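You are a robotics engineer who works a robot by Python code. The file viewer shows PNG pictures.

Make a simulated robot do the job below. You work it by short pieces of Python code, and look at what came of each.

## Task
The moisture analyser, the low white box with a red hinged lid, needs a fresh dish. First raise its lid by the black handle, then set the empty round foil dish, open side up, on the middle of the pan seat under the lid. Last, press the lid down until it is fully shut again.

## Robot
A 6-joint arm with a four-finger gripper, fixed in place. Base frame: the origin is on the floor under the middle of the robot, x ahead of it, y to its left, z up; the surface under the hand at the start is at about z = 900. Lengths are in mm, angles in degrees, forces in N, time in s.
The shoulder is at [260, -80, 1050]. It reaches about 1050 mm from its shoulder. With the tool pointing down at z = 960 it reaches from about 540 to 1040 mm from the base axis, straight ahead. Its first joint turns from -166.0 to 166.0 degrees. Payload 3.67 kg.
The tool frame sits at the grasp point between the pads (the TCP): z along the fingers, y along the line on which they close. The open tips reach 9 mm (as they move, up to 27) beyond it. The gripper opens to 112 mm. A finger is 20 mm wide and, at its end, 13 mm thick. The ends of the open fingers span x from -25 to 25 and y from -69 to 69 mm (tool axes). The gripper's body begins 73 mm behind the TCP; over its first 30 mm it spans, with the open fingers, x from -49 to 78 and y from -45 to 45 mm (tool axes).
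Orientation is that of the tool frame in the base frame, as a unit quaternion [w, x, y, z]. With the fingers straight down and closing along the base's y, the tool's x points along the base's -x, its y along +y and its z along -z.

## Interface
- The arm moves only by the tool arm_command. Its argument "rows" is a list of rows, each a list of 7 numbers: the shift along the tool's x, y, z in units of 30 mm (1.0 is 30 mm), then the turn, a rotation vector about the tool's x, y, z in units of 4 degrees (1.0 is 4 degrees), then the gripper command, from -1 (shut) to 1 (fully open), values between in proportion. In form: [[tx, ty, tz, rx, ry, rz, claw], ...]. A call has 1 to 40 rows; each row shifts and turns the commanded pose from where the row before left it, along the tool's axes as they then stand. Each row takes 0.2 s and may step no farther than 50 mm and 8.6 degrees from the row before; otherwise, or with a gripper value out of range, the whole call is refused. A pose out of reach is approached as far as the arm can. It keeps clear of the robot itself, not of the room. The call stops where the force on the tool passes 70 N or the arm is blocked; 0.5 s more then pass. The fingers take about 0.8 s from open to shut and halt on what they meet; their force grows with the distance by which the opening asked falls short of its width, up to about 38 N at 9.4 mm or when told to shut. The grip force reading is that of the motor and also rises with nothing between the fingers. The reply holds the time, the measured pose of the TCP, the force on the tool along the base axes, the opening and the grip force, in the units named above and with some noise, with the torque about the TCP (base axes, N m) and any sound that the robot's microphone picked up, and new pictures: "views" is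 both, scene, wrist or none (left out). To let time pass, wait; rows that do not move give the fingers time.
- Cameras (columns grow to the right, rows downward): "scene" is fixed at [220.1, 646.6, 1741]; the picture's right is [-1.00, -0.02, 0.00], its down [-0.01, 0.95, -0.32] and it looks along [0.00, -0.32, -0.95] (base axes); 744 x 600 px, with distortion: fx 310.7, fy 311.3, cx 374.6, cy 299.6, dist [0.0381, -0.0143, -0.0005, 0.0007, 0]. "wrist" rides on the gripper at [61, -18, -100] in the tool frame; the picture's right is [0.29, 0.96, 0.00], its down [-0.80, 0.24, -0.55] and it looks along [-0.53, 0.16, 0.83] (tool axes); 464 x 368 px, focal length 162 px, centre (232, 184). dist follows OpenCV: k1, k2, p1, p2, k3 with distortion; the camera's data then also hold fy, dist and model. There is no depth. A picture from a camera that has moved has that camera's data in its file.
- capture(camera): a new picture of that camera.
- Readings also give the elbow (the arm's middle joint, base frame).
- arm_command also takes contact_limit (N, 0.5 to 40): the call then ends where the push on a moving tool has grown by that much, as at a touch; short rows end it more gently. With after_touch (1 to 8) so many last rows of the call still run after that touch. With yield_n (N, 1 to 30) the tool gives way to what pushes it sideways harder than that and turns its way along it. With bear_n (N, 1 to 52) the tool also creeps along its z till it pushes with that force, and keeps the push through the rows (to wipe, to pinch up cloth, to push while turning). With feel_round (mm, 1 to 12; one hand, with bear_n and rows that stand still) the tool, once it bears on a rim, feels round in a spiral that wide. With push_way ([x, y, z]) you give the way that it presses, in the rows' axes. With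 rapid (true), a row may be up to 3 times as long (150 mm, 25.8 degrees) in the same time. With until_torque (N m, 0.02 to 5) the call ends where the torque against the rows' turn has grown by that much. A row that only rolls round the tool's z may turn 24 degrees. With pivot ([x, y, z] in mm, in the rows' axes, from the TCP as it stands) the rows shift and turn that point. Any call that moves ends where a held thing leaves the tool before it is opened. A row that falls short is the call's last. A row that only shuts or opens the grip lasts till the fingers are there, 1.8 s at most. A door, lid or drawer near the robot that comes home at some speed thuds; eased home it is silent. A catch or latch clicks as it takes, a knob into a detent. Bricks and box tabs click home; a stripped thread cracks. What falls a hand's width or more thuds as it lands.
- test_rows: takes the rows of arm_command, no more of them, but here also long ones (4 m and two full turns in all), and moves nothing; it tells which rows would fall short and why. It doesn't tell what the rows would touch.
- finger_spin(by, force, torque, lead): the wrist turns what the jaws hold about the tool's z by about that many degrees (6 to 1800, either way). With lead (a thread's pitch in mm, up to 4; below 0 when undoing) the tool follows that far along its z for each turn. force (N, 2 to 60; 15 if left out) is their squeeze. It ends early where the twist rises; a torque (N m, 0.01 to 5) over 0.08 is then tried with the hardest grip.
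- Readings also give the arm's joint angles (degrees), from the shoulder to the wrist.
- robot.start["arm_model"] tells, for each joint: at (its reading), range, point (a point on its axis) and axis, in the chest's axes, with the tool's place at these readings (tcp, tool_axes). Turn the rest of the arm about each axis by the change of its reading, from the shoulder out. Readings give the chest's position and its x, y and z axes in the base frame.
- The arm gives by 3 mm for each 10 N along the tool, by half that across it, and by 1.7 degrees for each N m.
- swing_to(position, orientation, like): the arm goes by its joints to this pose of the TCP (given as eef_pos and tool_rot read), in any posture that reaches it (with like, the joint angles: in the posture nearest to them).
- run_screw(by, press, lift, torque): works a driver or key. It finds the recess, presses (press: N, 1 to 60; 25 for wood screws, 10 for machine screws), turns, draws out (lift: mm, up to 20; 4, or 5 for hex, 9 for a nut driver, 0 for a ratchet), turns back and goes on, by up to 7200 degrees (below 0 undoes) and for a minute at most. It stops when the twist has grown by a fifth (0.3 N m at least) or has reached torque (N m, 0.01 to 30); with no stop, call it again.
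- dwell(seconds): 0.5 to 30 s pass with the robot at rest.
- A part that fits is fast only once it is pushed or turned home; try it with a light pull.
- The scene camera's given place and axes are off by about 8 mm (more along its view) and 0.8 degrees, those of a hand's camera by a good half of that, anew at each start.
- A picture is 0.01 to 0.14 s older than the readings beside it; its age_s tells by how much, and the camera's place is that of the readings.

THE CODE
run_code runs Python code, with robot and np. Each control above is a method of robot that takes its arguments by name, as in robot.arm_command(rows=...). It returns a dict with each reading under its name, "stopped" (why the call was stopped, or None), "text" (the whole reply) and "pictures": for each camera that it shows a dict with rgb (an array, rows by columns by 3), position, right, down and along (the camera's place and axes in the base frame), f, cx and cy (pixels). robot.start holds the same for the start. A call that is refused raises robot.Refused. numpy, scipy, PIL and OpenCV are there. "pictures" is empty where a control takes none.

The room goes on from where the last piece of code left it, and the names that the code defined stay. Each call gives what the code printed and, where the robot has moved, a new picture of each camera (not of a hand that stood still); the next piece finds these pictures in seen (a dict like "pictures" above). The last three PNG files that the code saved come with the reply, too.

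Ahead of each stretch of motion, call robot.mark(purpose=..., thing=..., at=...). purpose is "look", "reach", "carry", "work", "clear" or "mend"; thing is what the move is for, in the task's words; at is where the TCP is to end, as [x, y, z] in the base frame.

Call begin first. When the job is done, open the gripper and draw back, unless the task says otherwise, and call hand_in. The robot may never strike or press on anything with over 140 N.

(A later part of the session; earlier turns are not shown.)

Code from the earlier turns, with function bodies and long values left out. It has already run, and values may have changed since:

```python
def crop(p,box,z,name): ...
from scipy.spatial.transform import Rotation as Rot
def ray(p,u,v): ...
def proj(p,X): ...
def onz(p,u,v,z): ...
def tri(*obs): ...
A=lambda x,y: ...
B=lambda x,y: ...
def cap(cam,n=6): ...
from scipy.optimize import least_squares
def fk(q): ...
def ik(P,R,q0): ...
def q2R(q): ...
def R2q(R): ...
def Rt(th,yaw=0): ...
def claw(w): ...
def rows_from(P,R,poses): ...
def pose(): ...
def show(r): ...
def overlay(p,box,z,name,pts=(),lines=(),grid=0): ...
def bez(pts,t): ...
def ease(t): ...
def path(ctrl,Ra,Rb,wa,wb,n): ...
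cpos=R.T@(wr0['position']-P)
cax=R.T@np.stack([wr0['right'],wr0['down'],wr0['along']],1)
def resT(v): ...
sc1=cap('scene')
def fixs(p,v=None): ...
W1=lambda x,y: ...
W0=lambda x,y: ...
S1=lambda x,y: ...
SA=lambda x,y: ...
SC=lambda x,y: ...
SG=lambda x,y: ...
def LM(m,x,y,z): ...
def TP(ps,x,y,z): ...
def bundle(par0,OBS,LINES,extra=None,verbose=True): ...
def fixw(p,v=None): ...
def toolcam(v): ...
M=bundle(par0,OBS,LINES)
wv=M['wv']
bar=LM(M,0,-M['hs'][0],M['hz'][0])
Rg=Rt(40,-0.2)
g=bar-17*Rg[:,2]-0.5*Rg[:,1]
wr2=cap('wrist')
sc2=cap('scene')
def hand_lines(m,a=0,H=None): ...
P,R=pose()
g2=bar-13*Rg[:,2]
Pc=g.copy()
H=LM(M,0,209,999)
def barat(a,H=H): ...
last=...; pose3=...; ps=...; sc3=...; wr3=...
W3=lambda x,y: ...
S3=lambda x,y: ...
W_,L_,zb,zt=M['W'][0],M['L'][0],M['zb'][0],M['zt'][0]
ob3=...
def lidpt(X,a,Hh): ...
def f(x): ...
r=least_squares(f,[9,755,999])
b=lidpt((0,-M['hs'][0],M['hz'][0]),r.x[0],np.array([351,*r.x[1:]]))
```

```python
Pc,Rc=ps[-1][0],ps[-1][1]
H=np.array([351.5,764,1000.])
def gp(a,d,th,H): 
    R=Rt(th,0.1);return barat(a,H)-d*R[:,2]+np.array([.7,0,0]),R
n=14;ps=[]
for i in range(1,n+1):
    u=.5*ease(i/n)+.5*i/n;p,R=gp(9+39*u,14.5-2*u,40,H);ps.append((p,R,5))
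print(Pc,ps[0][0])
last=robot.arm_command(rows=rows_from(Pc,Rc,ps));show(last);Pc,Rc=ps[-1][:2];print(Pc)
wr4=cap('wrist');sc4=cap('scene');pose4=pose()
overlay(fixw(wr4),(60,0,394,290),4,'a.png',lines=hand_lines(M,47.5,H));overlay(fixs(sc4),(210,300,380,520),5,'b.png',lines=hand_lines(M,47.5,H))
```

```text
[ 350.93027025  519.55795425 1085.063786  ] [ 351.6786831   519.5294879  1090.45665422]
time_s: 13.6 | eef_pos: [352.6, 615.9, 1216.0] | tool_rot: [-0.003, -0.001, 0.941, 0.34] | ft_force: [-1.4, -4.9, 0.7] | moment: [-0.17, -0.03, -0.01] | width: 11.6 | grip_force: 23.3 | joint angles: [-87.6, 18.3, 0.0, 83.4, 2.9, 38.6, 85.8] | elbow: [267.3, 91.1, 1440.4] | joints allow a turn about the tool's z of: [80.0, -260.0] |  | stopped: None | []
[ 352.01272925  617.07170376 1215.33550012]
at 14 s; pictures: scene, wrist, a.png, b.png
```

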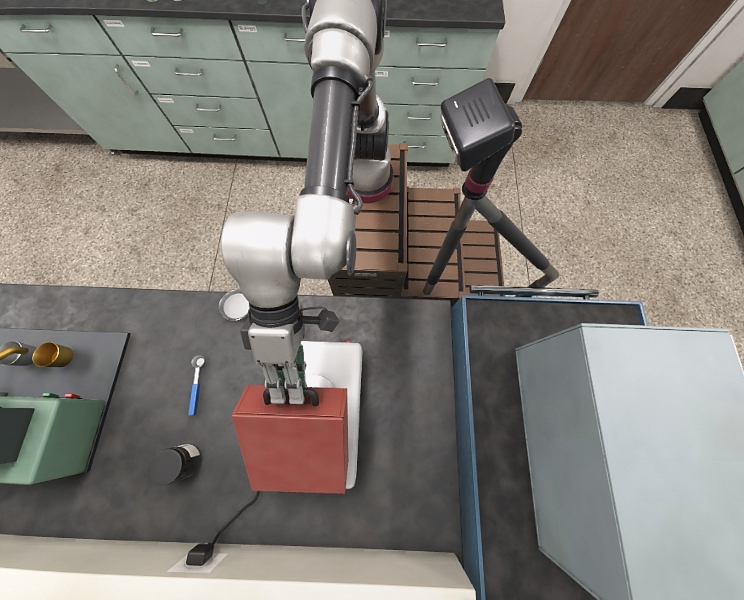

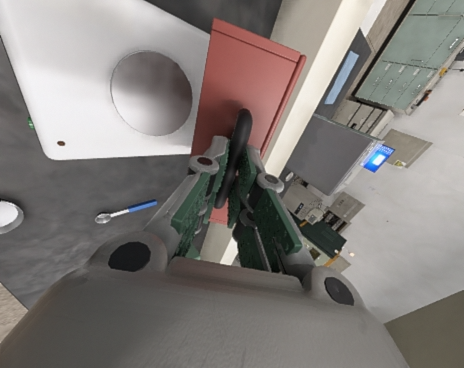

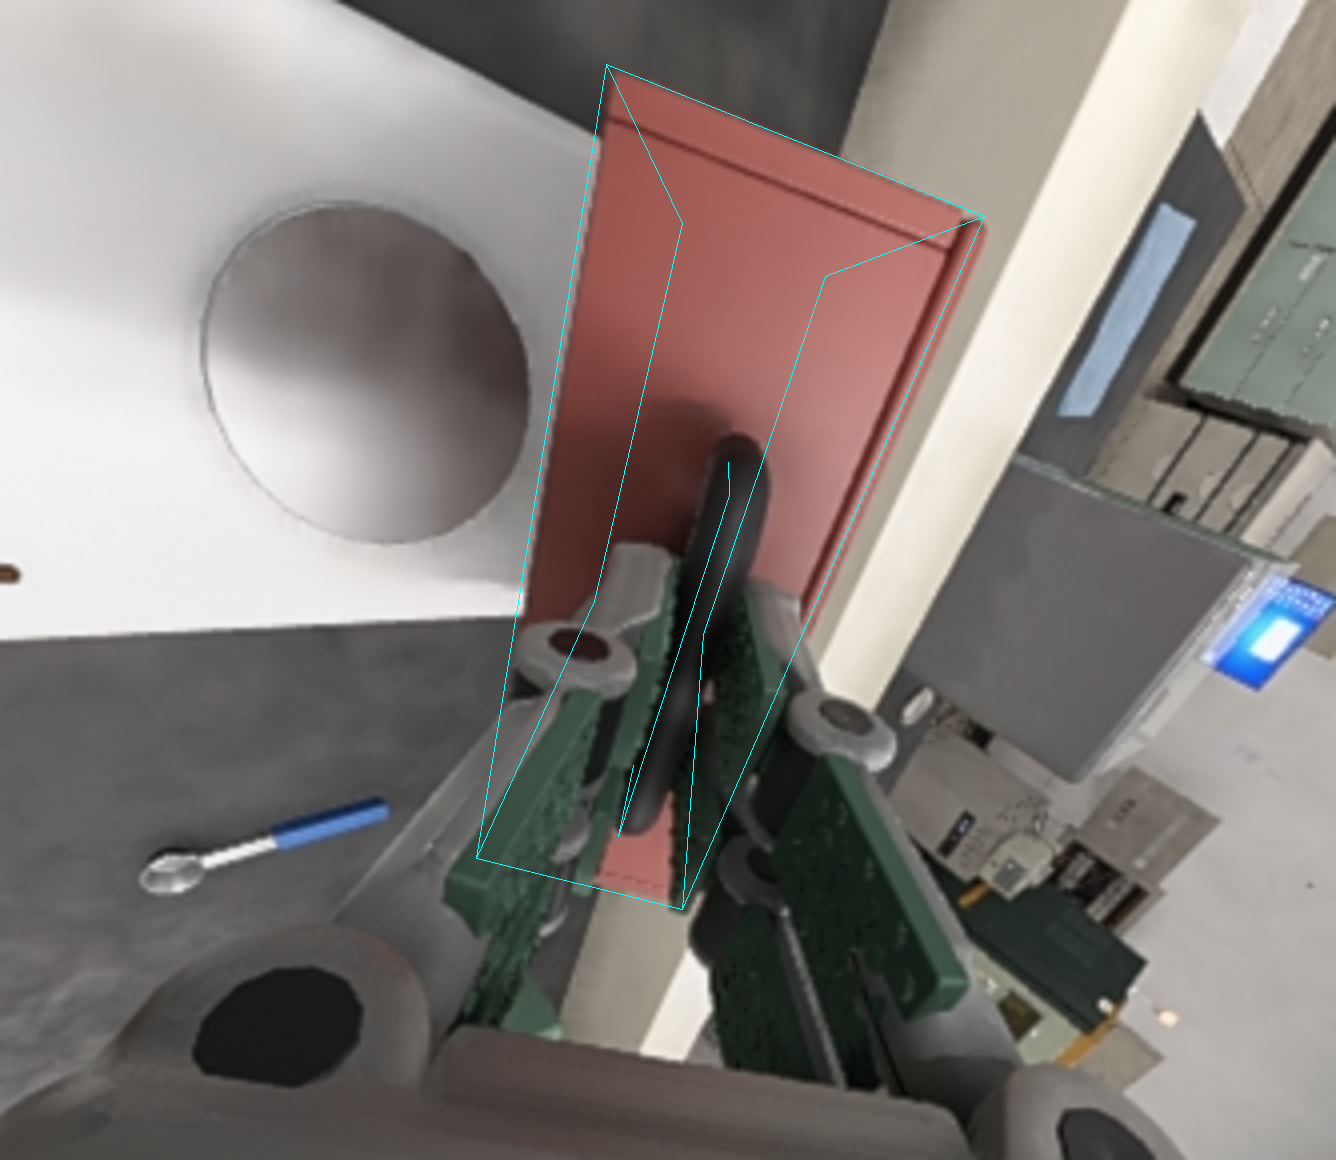

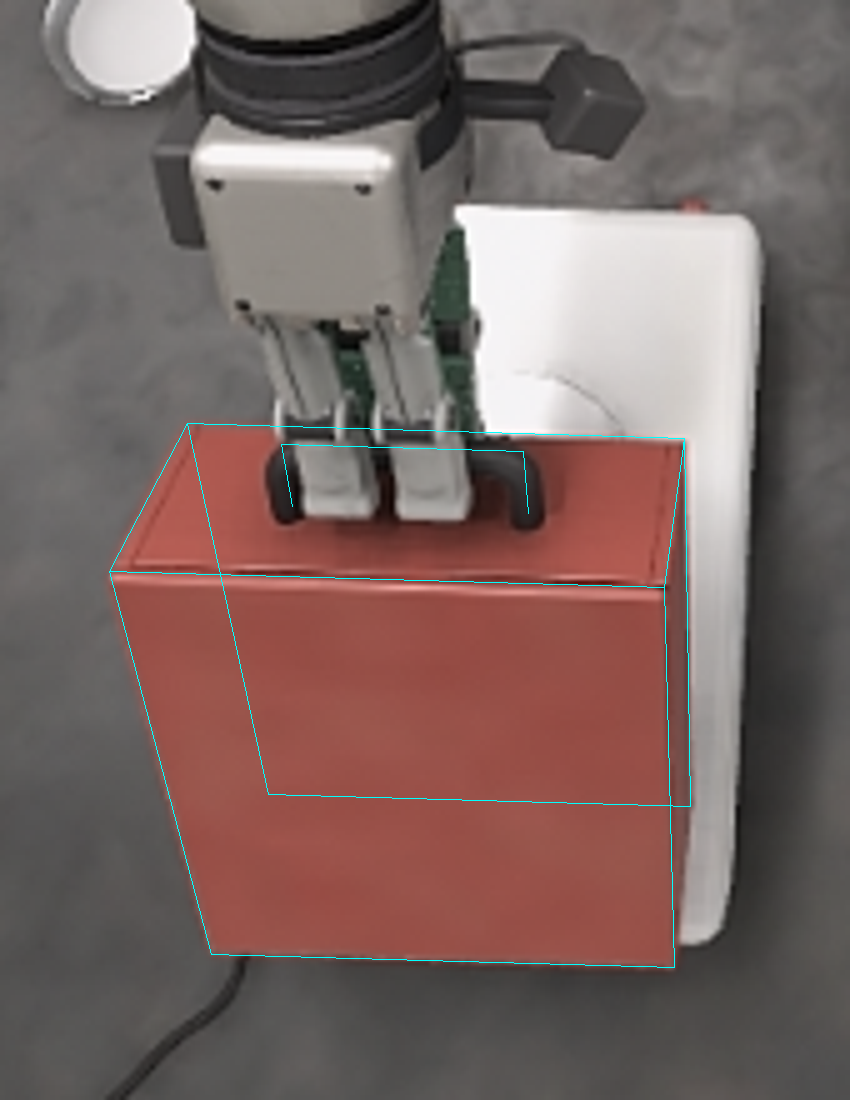

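```python
angs=np.arange(50,105,2.)
thf=lambda a:float(np.interp(a,[48,70,90,104],[40,42,48,55]))
ps=[(*gp(a,13,thf(a),H),5) for a in angs]
rows=rows_from(Pc,Rc,ps);print(robot.test_rows(rows=rows)['text'])
qq=np.array(last['joint angles'])
for a,(p,r,w) in list(zip(angs,ps))[::3]: qq,e=ik(p,r,qq);print(a,p.round(),qq.round(),round(e,1))
S=fixs(sc4);print('wall foot',onz(S,300,546,905),'lid top at 104',lidpt((0,0,zt),104,H))
```

```text
every row is in reach
50.0 [ 352.  624. 1220.] [-88.  19.   0.  82.   3.  39.  86.] 0.0
56.0 [ 352.  647. 1233.] [-88.  22.   0.  76.   2.  41.  86.] 0.0
62.0 [ 352.  670. 1243.] [-88.  26.   0.  69.   2.  44.  87.] 0.0
68.0 [ 352.  695. 1251.] [-88.  30.   0.  62.   2.  47.  87.] 0.0
74.0 [ 352.  720. 1255.] [-88.  33.   0.  55.   2.  48.  87.] 0.0
80.0 [ 352.  746. 1257.] [-88.  37.   0.  49.   2.  49.  87.] 0.0
86.0 [ 353.  772. 1257.] [-88.  42.   0.  42.   2.  50.  87.] 0.0
92.0 [ 353.  797. 1253.] [-88.  47.  -0.  34.   2.  50.  87.] 0.0
98.0 [ 353.  822. 1247.] [-88.  52.   0.  27.   2.  49.  87.] 0.0
104.0 [ 353.  846. 1238.] [-88.  59.   0.  14.   2.  51.  88.] 0.0
wall foot [364.69930282 940.07488351 905.        ] lid top at 104 [ 351.03279892  877.55922498 1196.04271419]
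at 14 s; pictures: scene, wrist
```

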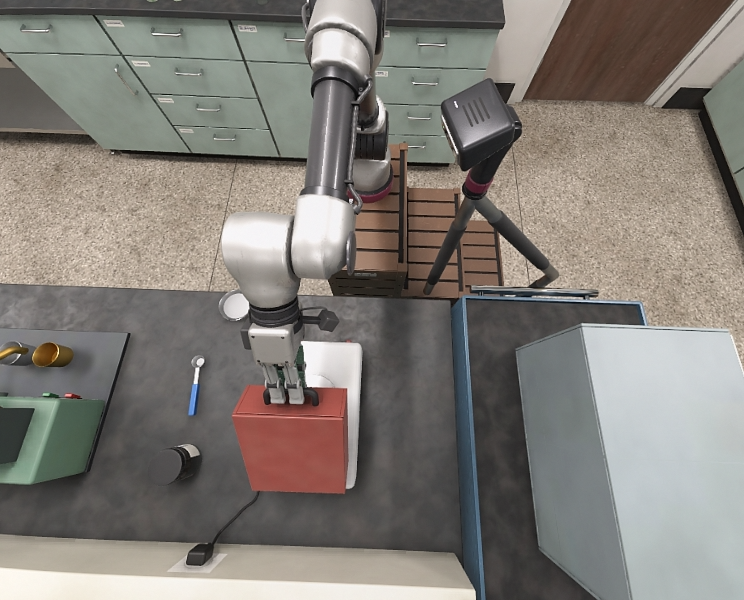

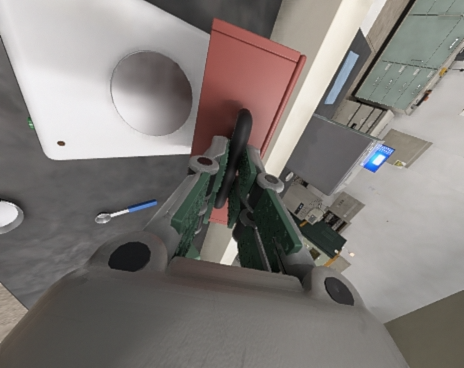

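```python
ps=ps[:24]
robot.mark(purpose='work',thing='raise the lid by its black handle',at=list(ps[-1][0].round()))
last=robot.arm_command(rows=rows_from(Pc,Rc,ps),contact_limit=7);show(last);print(ps[-1][0])
wr5=cap('wrist');sc5=cap('scene');pose5=pose()
def ang_of(P,R,d=13):
    b=P+d*R[:,2]-H;b0=bar-H
    return np.degrees(np.arctan2(b[2],-b[1])-np.arctan2(b0[2],-b0[1]))
a5=ang_of(*pose5);print(a5)
overlay(fixw(wr5),(0,0,394,290),3,'a.png',lines=hand_lines(M,a5,H));overlay(fixs(sc5),(190,320,380,570),4,'b.png',lines=hand_lines(M,a5,H))
```

```text
time_s: 20.3 | eef_pos: [351.7, 753.8, 1254.9] | tool_rot: [0.0, 0.006, 0.923, 0.384] | ft_force: [-1.9, 3.5, -0.2] | moment: [0.19, 0.03, 0.1] | width: 11.6 | grip_force: 23.7 | joint angles: [-88.2, 38.3, 0.0, 47.5, 1.2, 49.0, 88.6] | elbow: [266.3, 213.0, 1359.3] | joints allow a turn about the tool's z of: [80.0, -260.0] |  | stopped: stopped in row 18: the force on the tool changed by as much as was asked; the commanded pose now lies on the row's line, as far along as the tool got | ["stopped in row 18: the force on the tool changed by as much as was asked; the commanded pose now lies on the row's line, as far along as the tool got"]
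[ 352.71050703  813.86742959 1249.07929348]
81.79199618235486
at 20 s; pictures: scene, wrist, a.png, b.png
```

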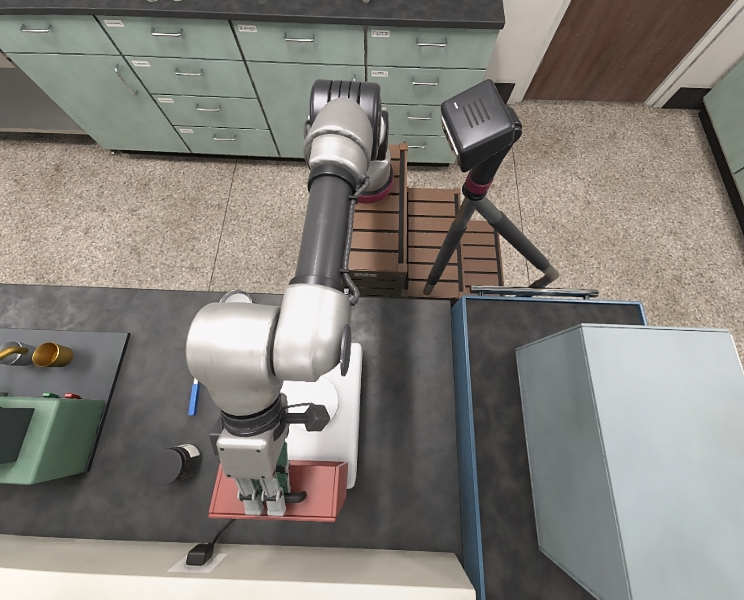

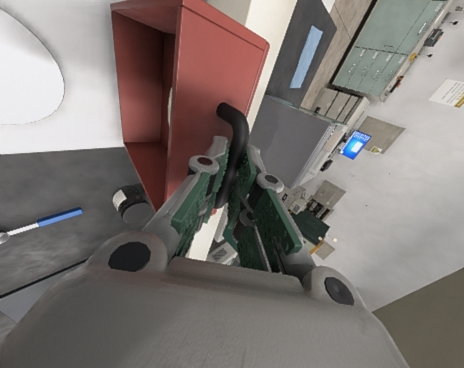

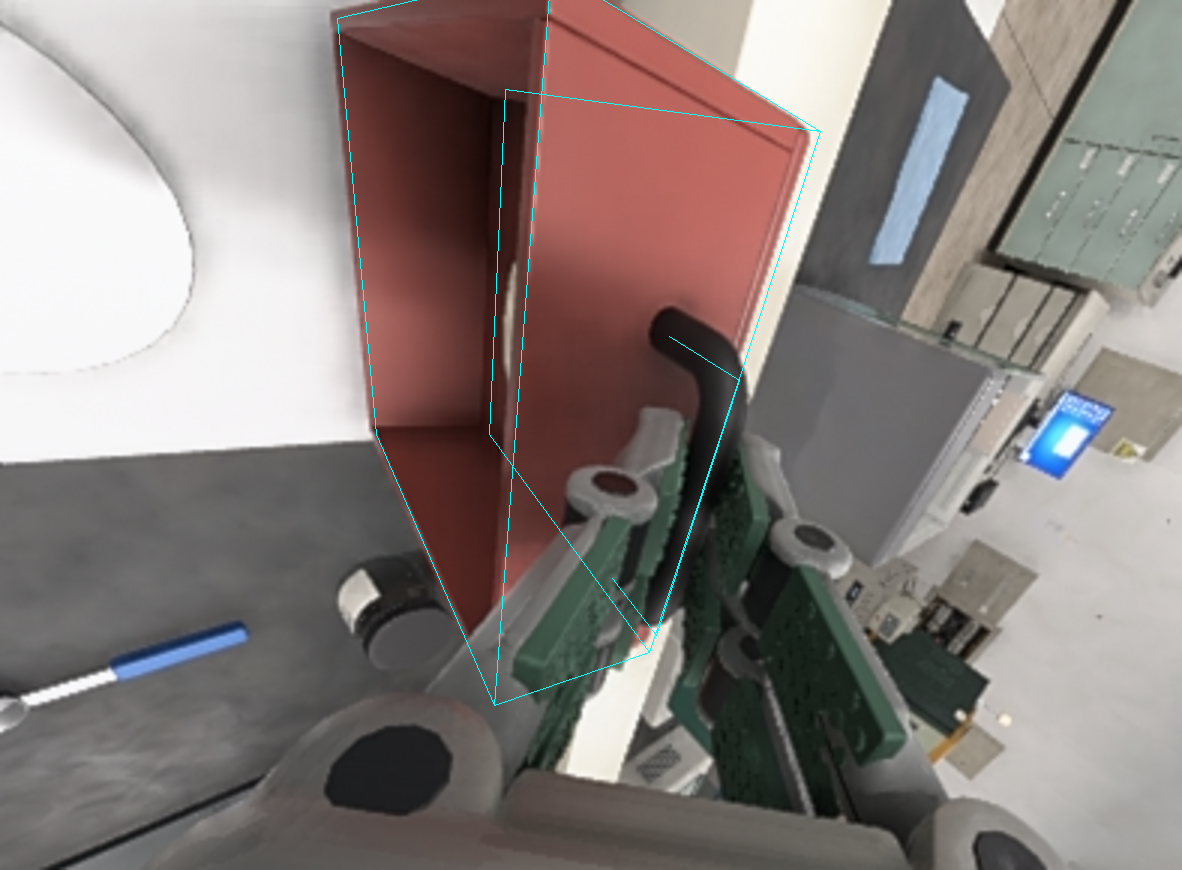

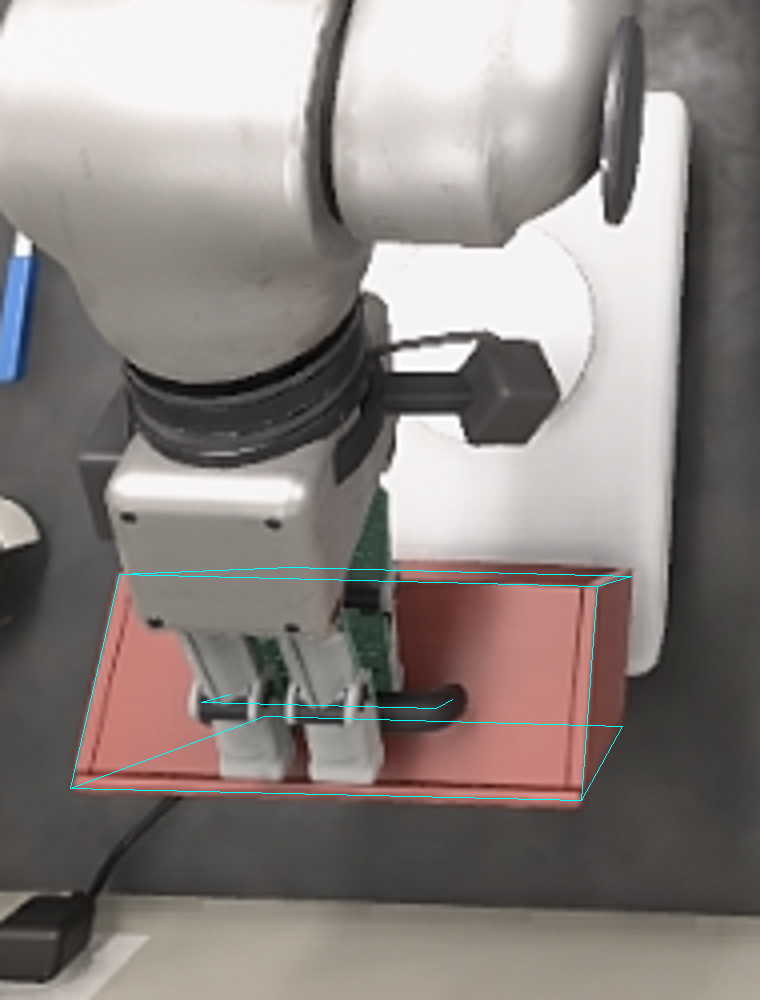

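```python
crop(wr3,(15,222,115,287),12,'a.png');crop(wr4,(100,40,205,145),10,'b.png');crop(wr4,(0,190,50,245),18,'c.png')
```

```text
at 20 s; pictures: a.png, b.png, c.png
```

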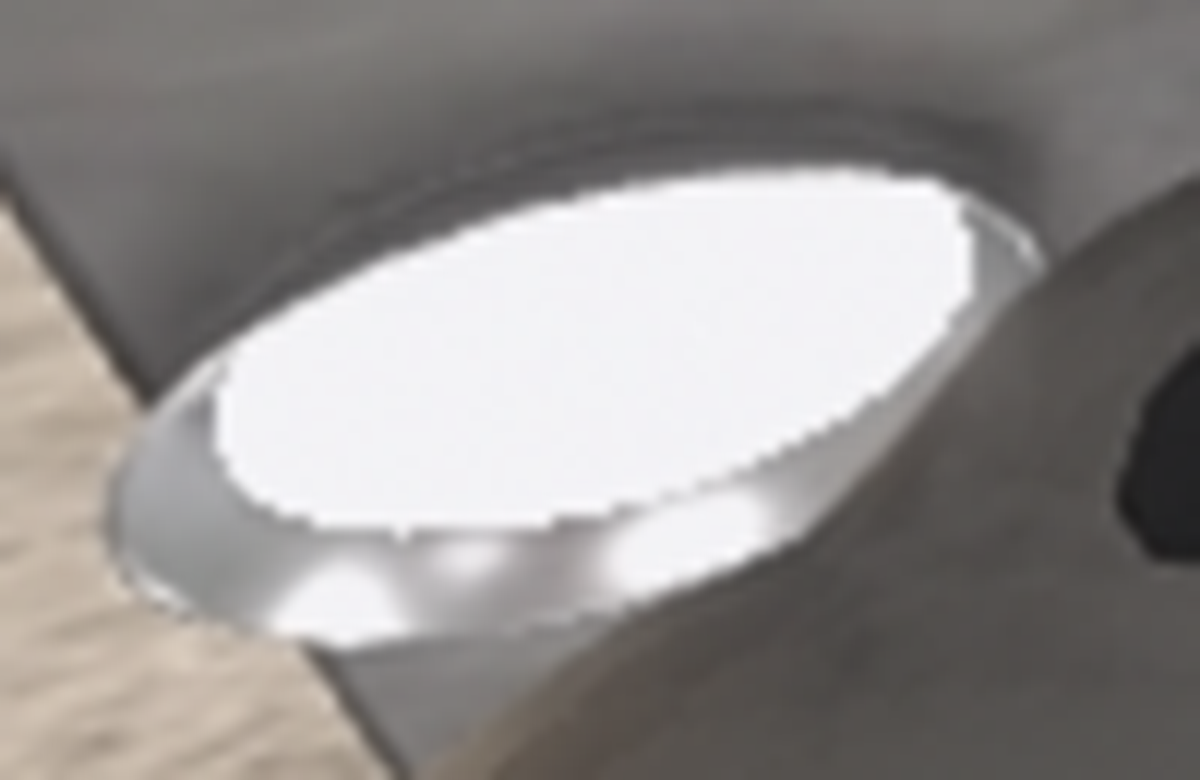

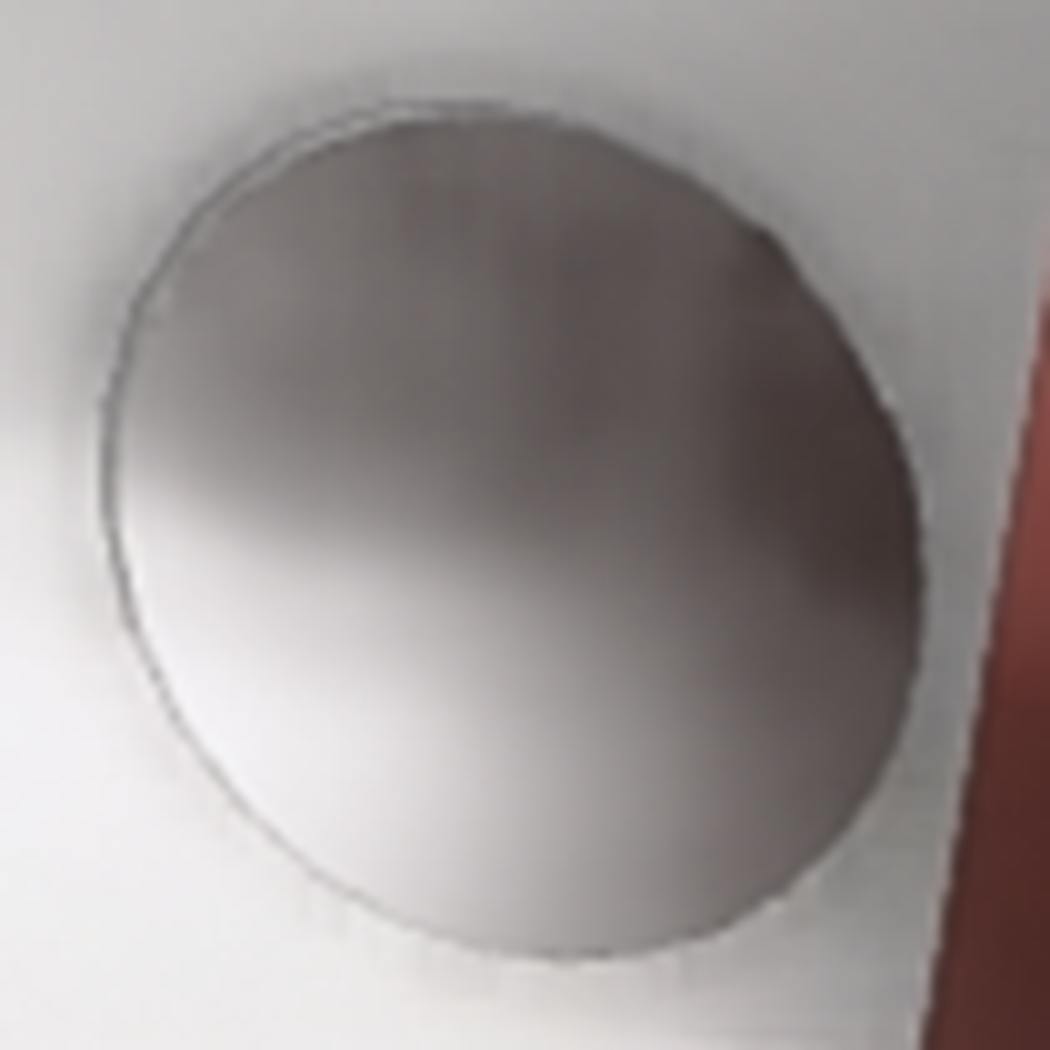

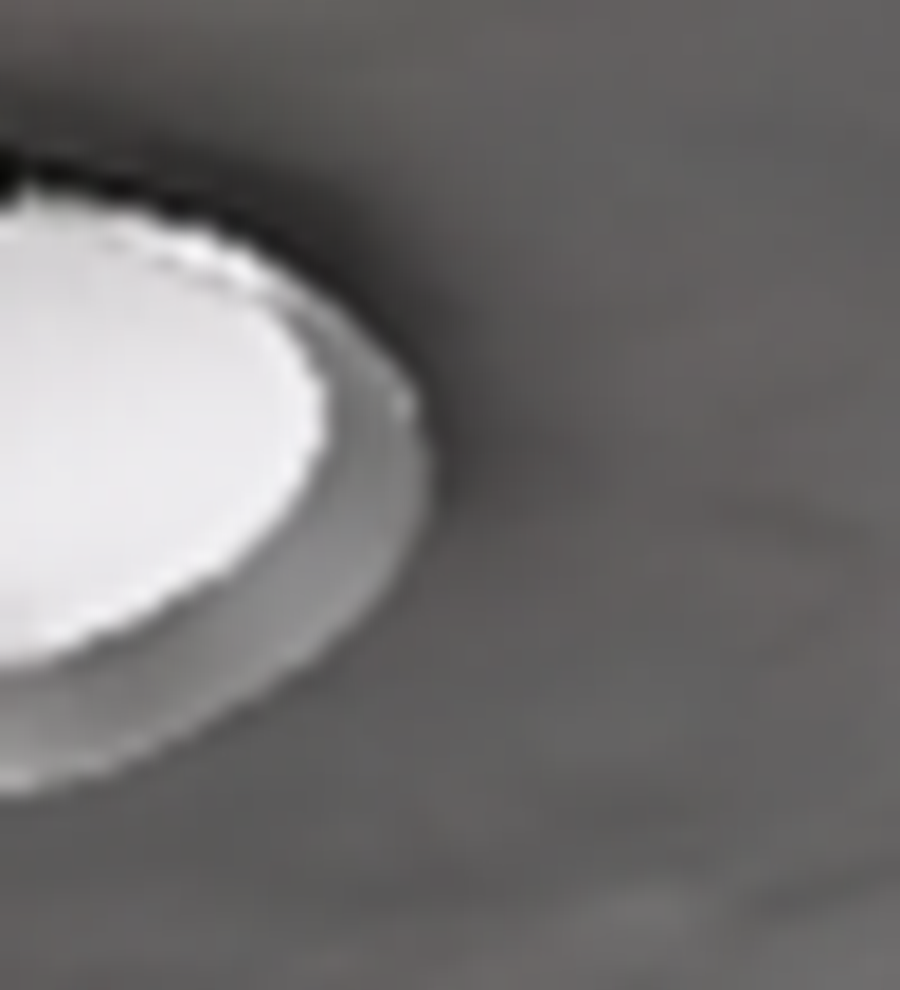

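```python
def PTS(k,p,x0,y0,z,L): return [(k,p,np.array([x0+x/z-.5,y0+y/z-.5])) for x,y in L]
rimP=PTS('w',wr3,15,222,12,[(105,510),(150,415),(225,345),(400,252),(600,188),(800,165),(940,178),(1040,255),(135,590),(260,637),(400,645),(560,627),(700,580)])+\
 PTS('w',wr4,0,190,18,[(50,192),(200,225),(330,305),(415,400),(438,480),(385,595),(250,705),(100,778)])+\
 PTS('s',sc1,212,282,20,[(130,480),(150,385),(280,228),(420,153),(600,168),(720,235),(800,360),(802,490),(560,760),(420,785),(230,712),(155,600)])
botP=PTS('w',wr3,15,222,12,[(214,420),(250,495),(330,526),(480,533),(650,503),(800,440),(920,355),(975,260)])+\
 PTS('w',wr4,0,190,18,[(290,335),(328,415),(290,505),(190,595),(50,660)])+\
 PTS('s',sc1,212,282,20,[(232,500),(270,375),(400,265),(540,228),(680,272),(760,400),(270,630),(400,720)])
seatP=PTS('w',wr4,100,40,10,[(118,470),(140,330),(230,200),(400,122),(570,124),(740,210),(860,365),(924,560),(900,740),(790,890),(580,960),(380,915),(220,775),(135,610)])+\
 PTS('w',wr5,0,0,3,[(30,42),(100,103),(160,175),(194,265),(170,328),(100,365),(30,374)])+\
 PTS('s',sc5,190,320,4,[(560,243),(585,275),(595,320),(585,365),(565,398)])+PTS('s',sc4,210,300,5,[(530,373),(580,390),(620,430)])
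def circres(c,cx,cy,z,r,uv):
    X=onz(c,*uv,z);d=X[:2]-[cx,cy];n=np.linalg.norm(d);u=d/n
    Y=np.array([cx+r*u[0],cy+r*u[1],z]);a,b=proj(c,[Y,Y+[-u[1],u[0],0]]);t=(b-a)/np.linalg.norm(b-a)
    return t[0]*(uv-a)[1]-t[1]*(uv-a)[0]
def fitc(Ps,x0):
    C=[(fixw(p) if k=='w' else fixs(p),uv) for k,p,uv in Ps]
    r=least_squares(lambda x:[circres(c,*x,uv) for c,uv in C],x0);print(r.x.round(1),'rms',np.sqrt(np.mean(r.fun**2)).round(2));return r.x
rim=fitc(rimP,[605,390,920,44]);bot=fitc(botP,[605,390,905,36]);seat=fitc(seatP,[351,640,1000,55])
W5=lambda x,y:(fixw(wr5),np.array([x/3-.5,y/3-.5]));S5=lambda x,y:(fixs(sc5),np.array([190+x/4-.5,320+y/4-.5]))
ob5=[((-W_,0,zt),W5(810,130)),((-W_,L_,zb),W5(331,12)),((W_,L_,zb),W5(371,430)),((-M['hw'][0],0,M['hz'][0]),W5(668,330)),((W_,0,zt),S5(71,792)),((-W_,0,zt),S5(582,806)),((-W_,0,zb),S5(597,588)),((-W_,L_,zb),S5(632,568))]
r=least_squares(lambda x:np.concatenate([proj(c,lidpt(X,x[0],np.array([351,x[1],x[2]])))[0]-uv for X,(c,uv) in ob5]),[82,764,1000]);print(r.x,r.fun.round(1))
b5=lidpt((0,-M['hs'][0],M['hz'][0]),r.x[0],np.array([351,*r.x[1:]]));print(b5,pose5[1].T@(b5-pose5[0]));fit5=r.x
```

```text
[602.7 395.4 911.5  45.5] rms 0.46
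[603.  395.3 900.8  37.4] rms 0.6
[ 351.   642.8 1000.9   58.6] rms 0.68
[ 82.89017846 760.96521163 999.47836198] [ 0.3  0.7 -0.7  1.1 -0.2  0.8 -0.6  0.7  0.9 -0.1  0.1 -0.5  0.1  0.7
  0.1  0.7]
[ 350.92536706  765.62705872 1244.75326266] [ 0.85886627  1.13083586 15.53767073]
at 20 s; pictures: none, as the robot has not moved
```

```python
P,R=pose()
robot.mark(purpose='clear',thing='black handle of the lid',at=list((P-35*R[:,2]).round()))
last=robot.arm_command(rows=[[0,0,0,0,0,0,claw(26)]]);show(last)
wr6=cap('wrist');sc6=cap('scene');H=np.array([351.5,761.5,999.5])
overlay(fixw(wr6),(0,0,394,290),3,'a.png',lines=hand_lines(M,82.9,H))
```

```text
time_s: 21.2 | eef_pos: [352.2, 754.4, 1256.0] | tool_rot: [-0.001, 0.007, 0.923, 0.384] | ft_force: [0.2, -0.2, -0.4] | mean force: [-0.82, 0.89, -0.07] | moment: [-0.02, 0.0, -0.01] | width: 25.6 | grip_force: 0.1 | joint angles: [-88.2, 38.1, 0.0, 47.7, 1.2, 49.0, 88.6] | elbow: [268.5, 211.3, 1358.9] | joints allow a turn about the tool's z of: [80.0, -260.0] |  | stopped: None | []
at 21 s; pictures: scene, wrist, a.png
```

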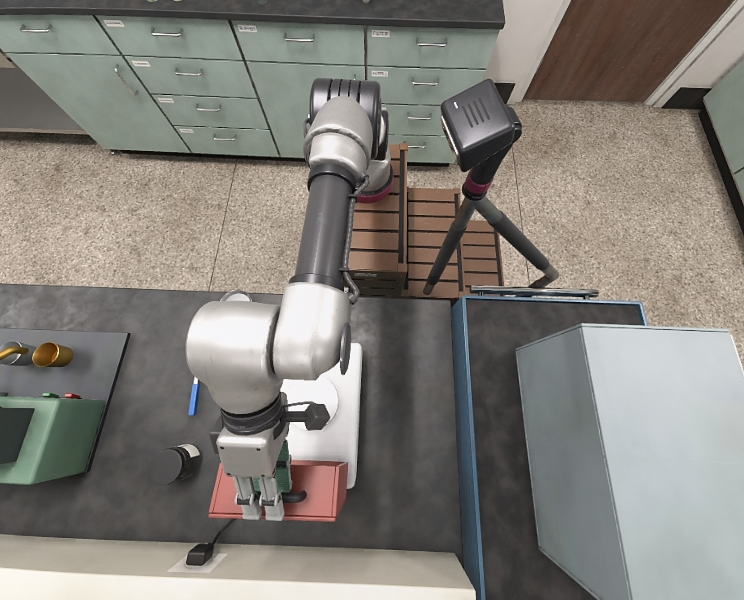

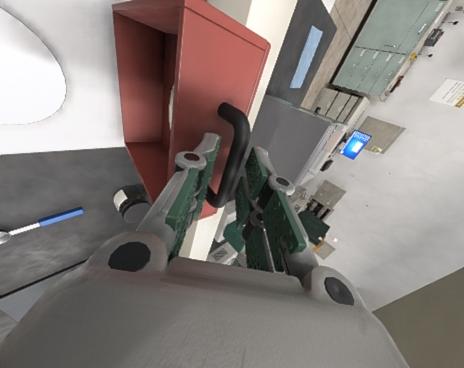

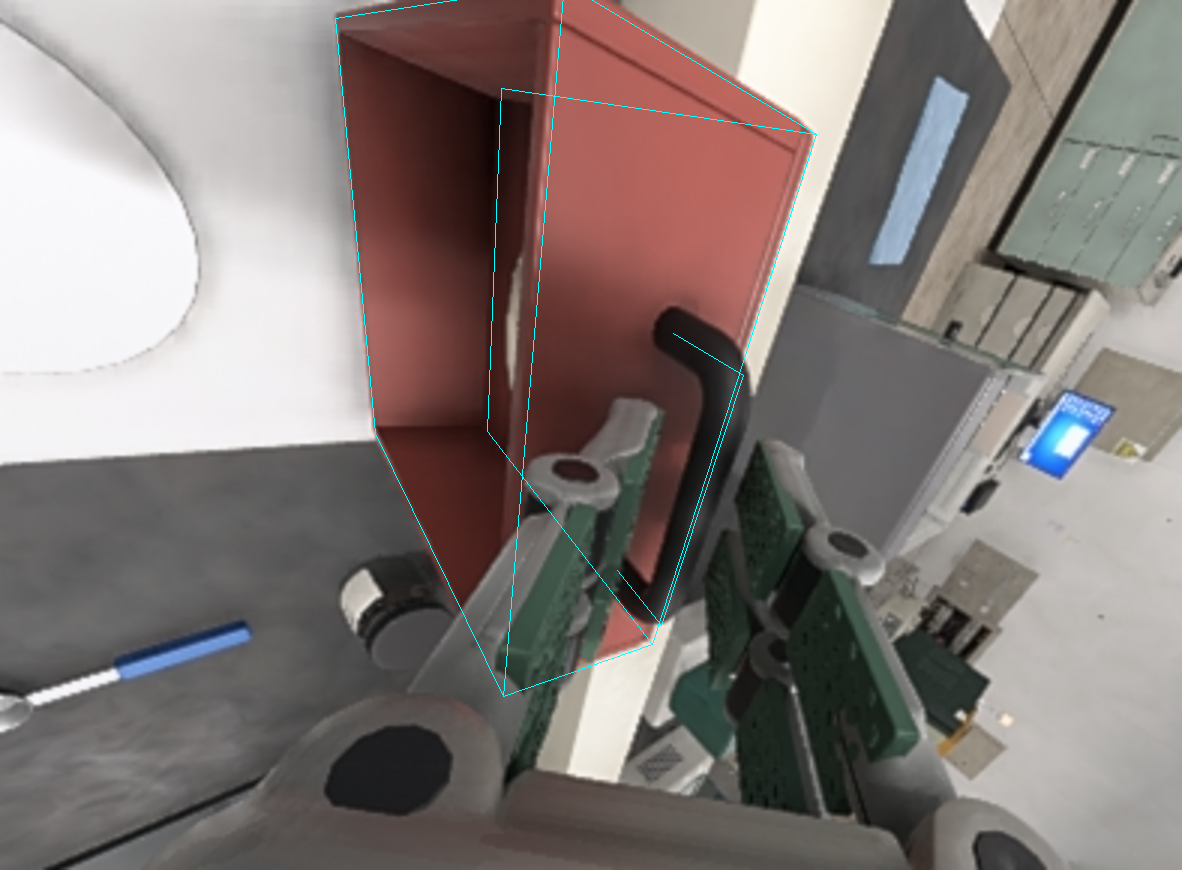

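```python
pose6=pose()
Pc,Rc=gp(82,13,thf(82),np.array([351.5,764,1000.]));print(Pc)
Rd=Rt(0,-15);dish=np.array([602.8,395.3,900.])
robot.mark(purpose='reach',thing='empty round foil dish',at=[603,395,919])
ps=path([Pc,Pc-110*Rc[:,2],[603,395,1230],[602.8,395.3,965]],Rc,Rd,0,1,22)
ps=[(p,r,float(np.interp(u,[0,.12,.7,1],[26,26,104,104]))) for p,r,u in ps]
rows=rows_from(Pc,Rc,ps);print(robot.test_rows(rows=rows)['text'])
last=robot.arm_command(rows=rows);show(last);Pc,Rc=ps[-1][:2]
wr7=cap('wrist');sc7=cap('scene');pose7=pose()
def circ(cx,cy,z,r): 
    t=np.linspace(0,2*np.pi,73);return np.stack([cx+r*np.cos(t),cy+r*np.sin(t),z+0*t],1)
overlay(fixw(wr7),(120,50,350,220),5,'a.png',lines=[circ(*rim),circ(*bot)]);overlay(fixs(sc7),(200,320,380,540),5,'b.png',lines=[circ(*seat)]+hand_lines(M,82.9,H))
```

```text
[ 352.49943668  754.62260025 1257.34650719]
every row is in reach
time_s: 26.0 | eef_pos: [598.6, 386.1, 966.9] | tool_rot: [0.0, 0.139, 0.99, -0.007] | ft_force: [-0.3, 0.3, 1.0] | moment: [-0.01, 0.03, 0.03] | width: 103.7 | grip_force: 0.0 | joint angles: [-61.1, 30.0, 0.0, 96.6, -0.4, 53.9, 77.3] | elbow: [380.2, 135.9, 1398.1] | joints allow a turn about the tool's z of: [90.0, -250.0] |  | stopped: None | []
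at 26 s; pictures: scene, wrist, a.png, b.png
```

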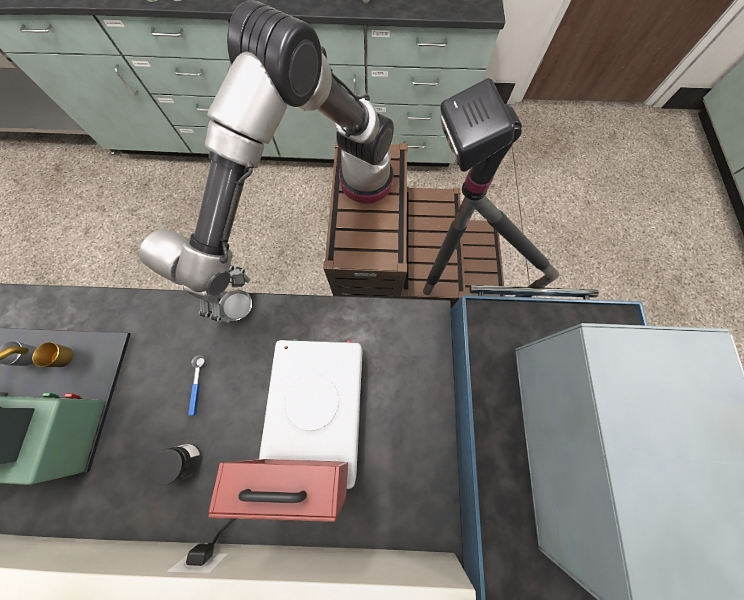

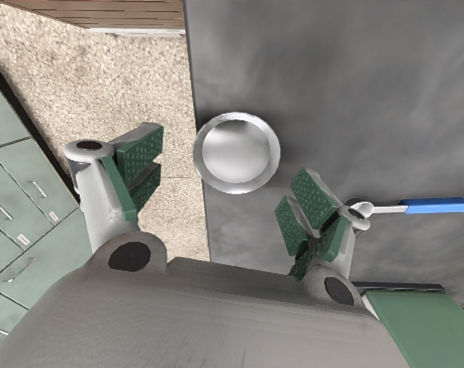

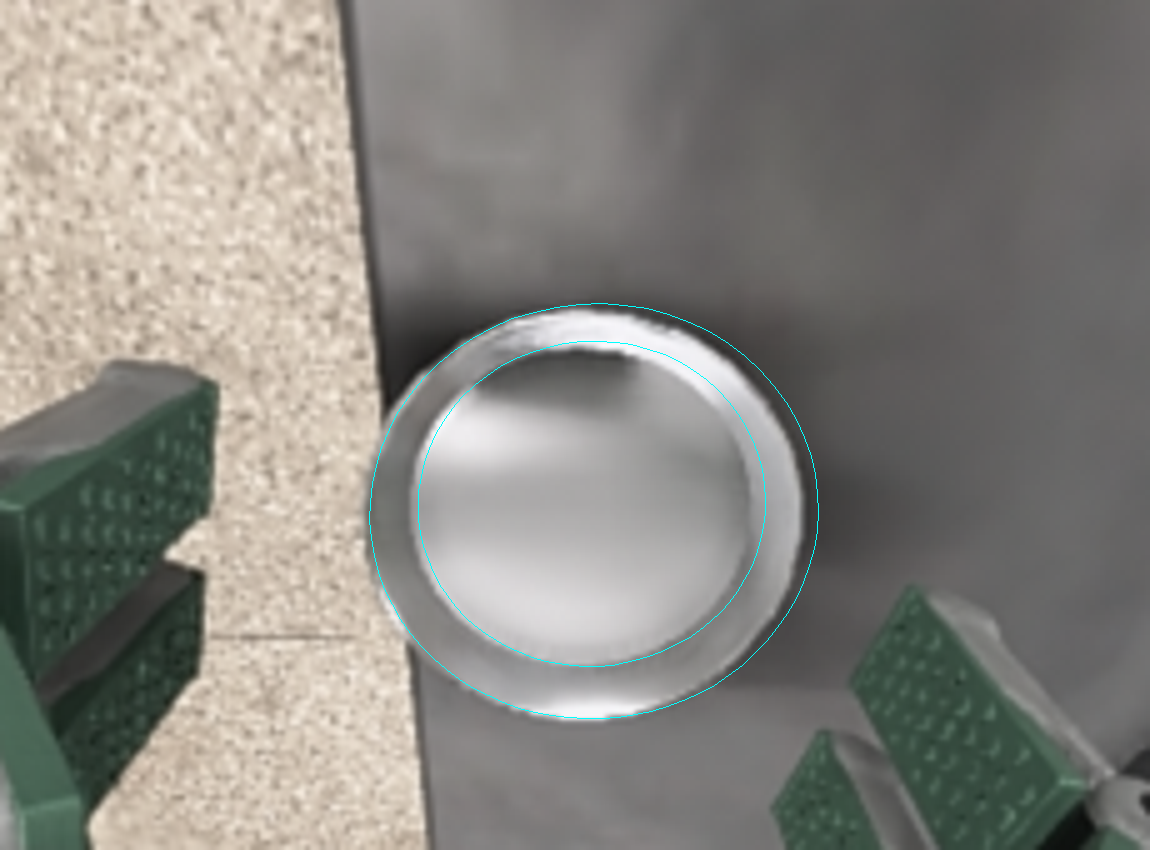

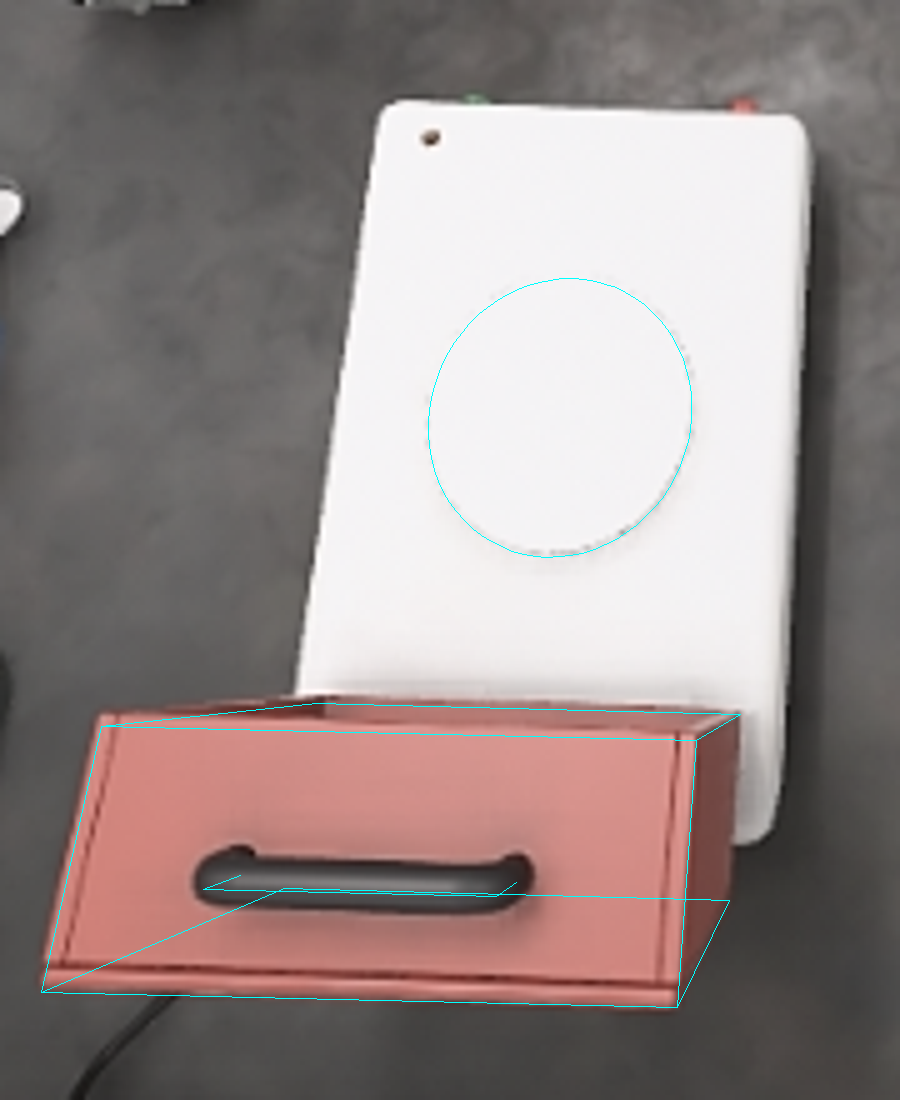

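```python
def cap(cam,n=8):
    rs=[robot.capture(camera=cam) for i in range(n)];ps_=[r['pictures'][cam] for r in rs]
    p=dict(ps_[-1]); p['rgb']=np.mean([q['rgb'].astype(float) for q in ps_],0)
    for k in('position','right','down','along'): p[k]=np.mean([q[k] for q in ps_],0)
    p['sd']=np.std([q['position'] for q in ps_],0)
    return p
def pose_of(w):
    a=np.stack([w['right'],w['down'],w['along']],1);R=Rot.from_matrix(a@np.linalg.inv(cax)).as_matrix();return w['position']-R@cpos,R
wr7=cap('wrist');pose7=pose_of(wr7);print(wr7['sd'],pose7[0],np.round(R2q(pose7[1]),4))
from scipy.ndimage import map_coordinates,gaussian_filter
def edges(p,c,cir,span=4,n=48,thr=12):
    g=p['rgb'].mean(2);out=[]
    for t in np.linspace(0,2*np.pi,n,endpoint=False):
        rs=np.linspace(cir[3]-span,cir[3]+span,41)
        uv=proj(c,np.stack([cir[0]+rs*np.cos(t),cir[1]+rs*np.sin(t),cir[2]+0*rs],1))
        v=map_coordinates(g,[uv[:,1],uv[:,0]],order=3);d=np.abs(np.gradient(v))/np.linalg.norm(uv[1]-uv[0]);i=d.argmax()
        if d[i]>thr and 2<i<38: out.append(uv[i])
    return out
rim7=[('w',wr7,uv) for uv in edges(wr7,fixw(wr7),[603.5,393,911.5,44.5],3)]
bot7=[('w',wr7,uv) for uv in edges(wr7,fixw(wr7),[603.5,393,901,36.5],3)]
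print(len(rim7),len(bot7))
rim=fitc(rimP+rim7[::2],rim);bot=fitc(botP+bot7[::2],bot)
fitc(rimP[21:]+rim7[::2],rim);fitc(rimP[:21]+rim7[::2],rim)
tc=toolcam(wv)
tp=[((24.7,-1),(219,382)),((5.3,-1),(210,512)),((-5.3,-1),(205,573)),((-24.7,-1),(198,675)),((24.7,1),(912,586)),((5.3,1),(850,682)),((-5.3,1),(821,731)),((-24.7,1),(770,808))]
r=least_squares(lambda x:np.concatenate([proj(tc,[a,b*x[0]/2+x[2],x[1]])[0]-[120+u/5-.5,50+v/5-.5] for (a,b),(u,v) in tp]),[104,12,0]);print(r.x,r.fun.round(1))
overlay(fixw(wr7),(180,100,295,205),9,'a.png',lines=[circ(*rim),circ(*bot)])
```

```text
[0.00000000e+00 5.68434189e-14 0.00000000e+00] [598.3301326  386.84920343 966.60286545] [ 6.000e-04  1.388e-01  9.903e-01 -5.800e-03]
47 48
[604.5 393.8 908.9  45.5] rms 0.65
[605.2 393.4 897.4  37.6] rms 0.66
[604.  393.2 909.3  45.3] rms 0.4
[604.7 393.8 908.8  45.6] rms 0.69
[103.68328676  12.8114328   -0.27088724] [-0.3 -0.1 -0.1 -0.   0.1  0.2  0.3 -0.2 -0.2 -0.4 -0.   0.2 -0.1  0.
  0.4  0.3]
at 26 s; pictures: a.png
```

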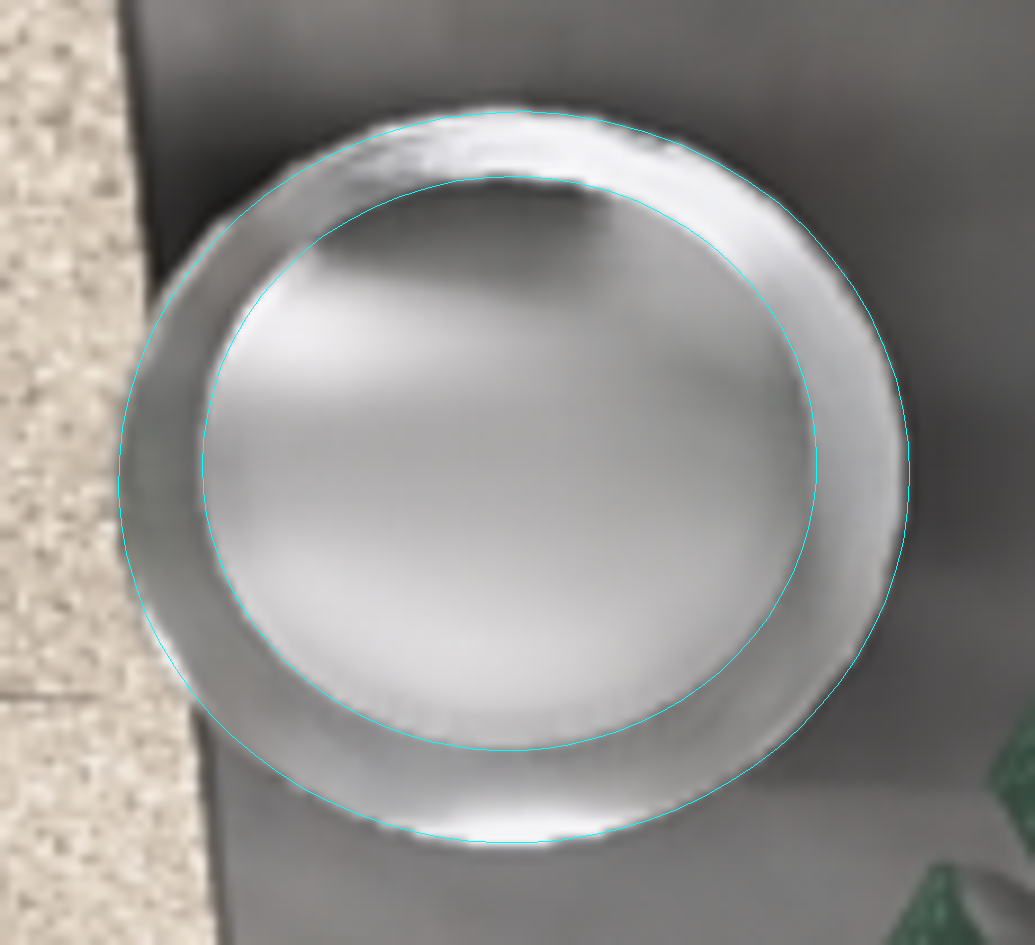

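```python
P,R=pose7;Rd=Rt(0,-16)
gd=np.array([604.0,393.3,920.5])
robot.mark(purpose='reach',thing='empty round foil dish',at=list(gd))
ps=path([P,gd+[0,0,25],gd],R,Rd,104,104,7)
last=robot.arm_command(rows=rows_from(P,R,ps));show(last);Pc,Rc=ps[-1][:2]
wr8=cap('wrist');sc8=cap('scene');pose8=pose_of(wr8);print(pose8[0],np.round(R2q(pose8[1]),4))
rim8=[('w',wr8,uv) for uv in edges(wr8,fixw(wr8),[604,393.3,909.5,45.3],3)]
overlay(fixw(wr8),(130,110,340,270),6,'a.png',lines=[circ(604,393.3,909.5,45.3),circ(*bot)],pts=[onz(fixw(wr8),*uv,909.5) for _,_,uv in rim8])
```

```text
time_s: 27.9 | eef_pos: [600.9, 392.3, 920.9] | tool_rot: [-0.001, 0.138, 0.99, -0.003] | ft_force: [0.5, 0.0, 0.9] | moment: [0.01, 0.01, -0.01] | width: 103.7 | grip_force: 0.2 | joint angles: [-61.1, 34.2, 0.0, 97.2, 0.0, 48.9, 77.0] | elbow: [394.5, 157.5, 1377.0] | joints allow a turn about the tool's z of: [90.0, -250.0] |  | stopped: None | []
[602.34388087 393.20160356 920.98111035] [-8.000e-04  1.394e-01  9.902e-01 -2.400e-03]
at 28 s; pictures: scene, wrist, a.png
```

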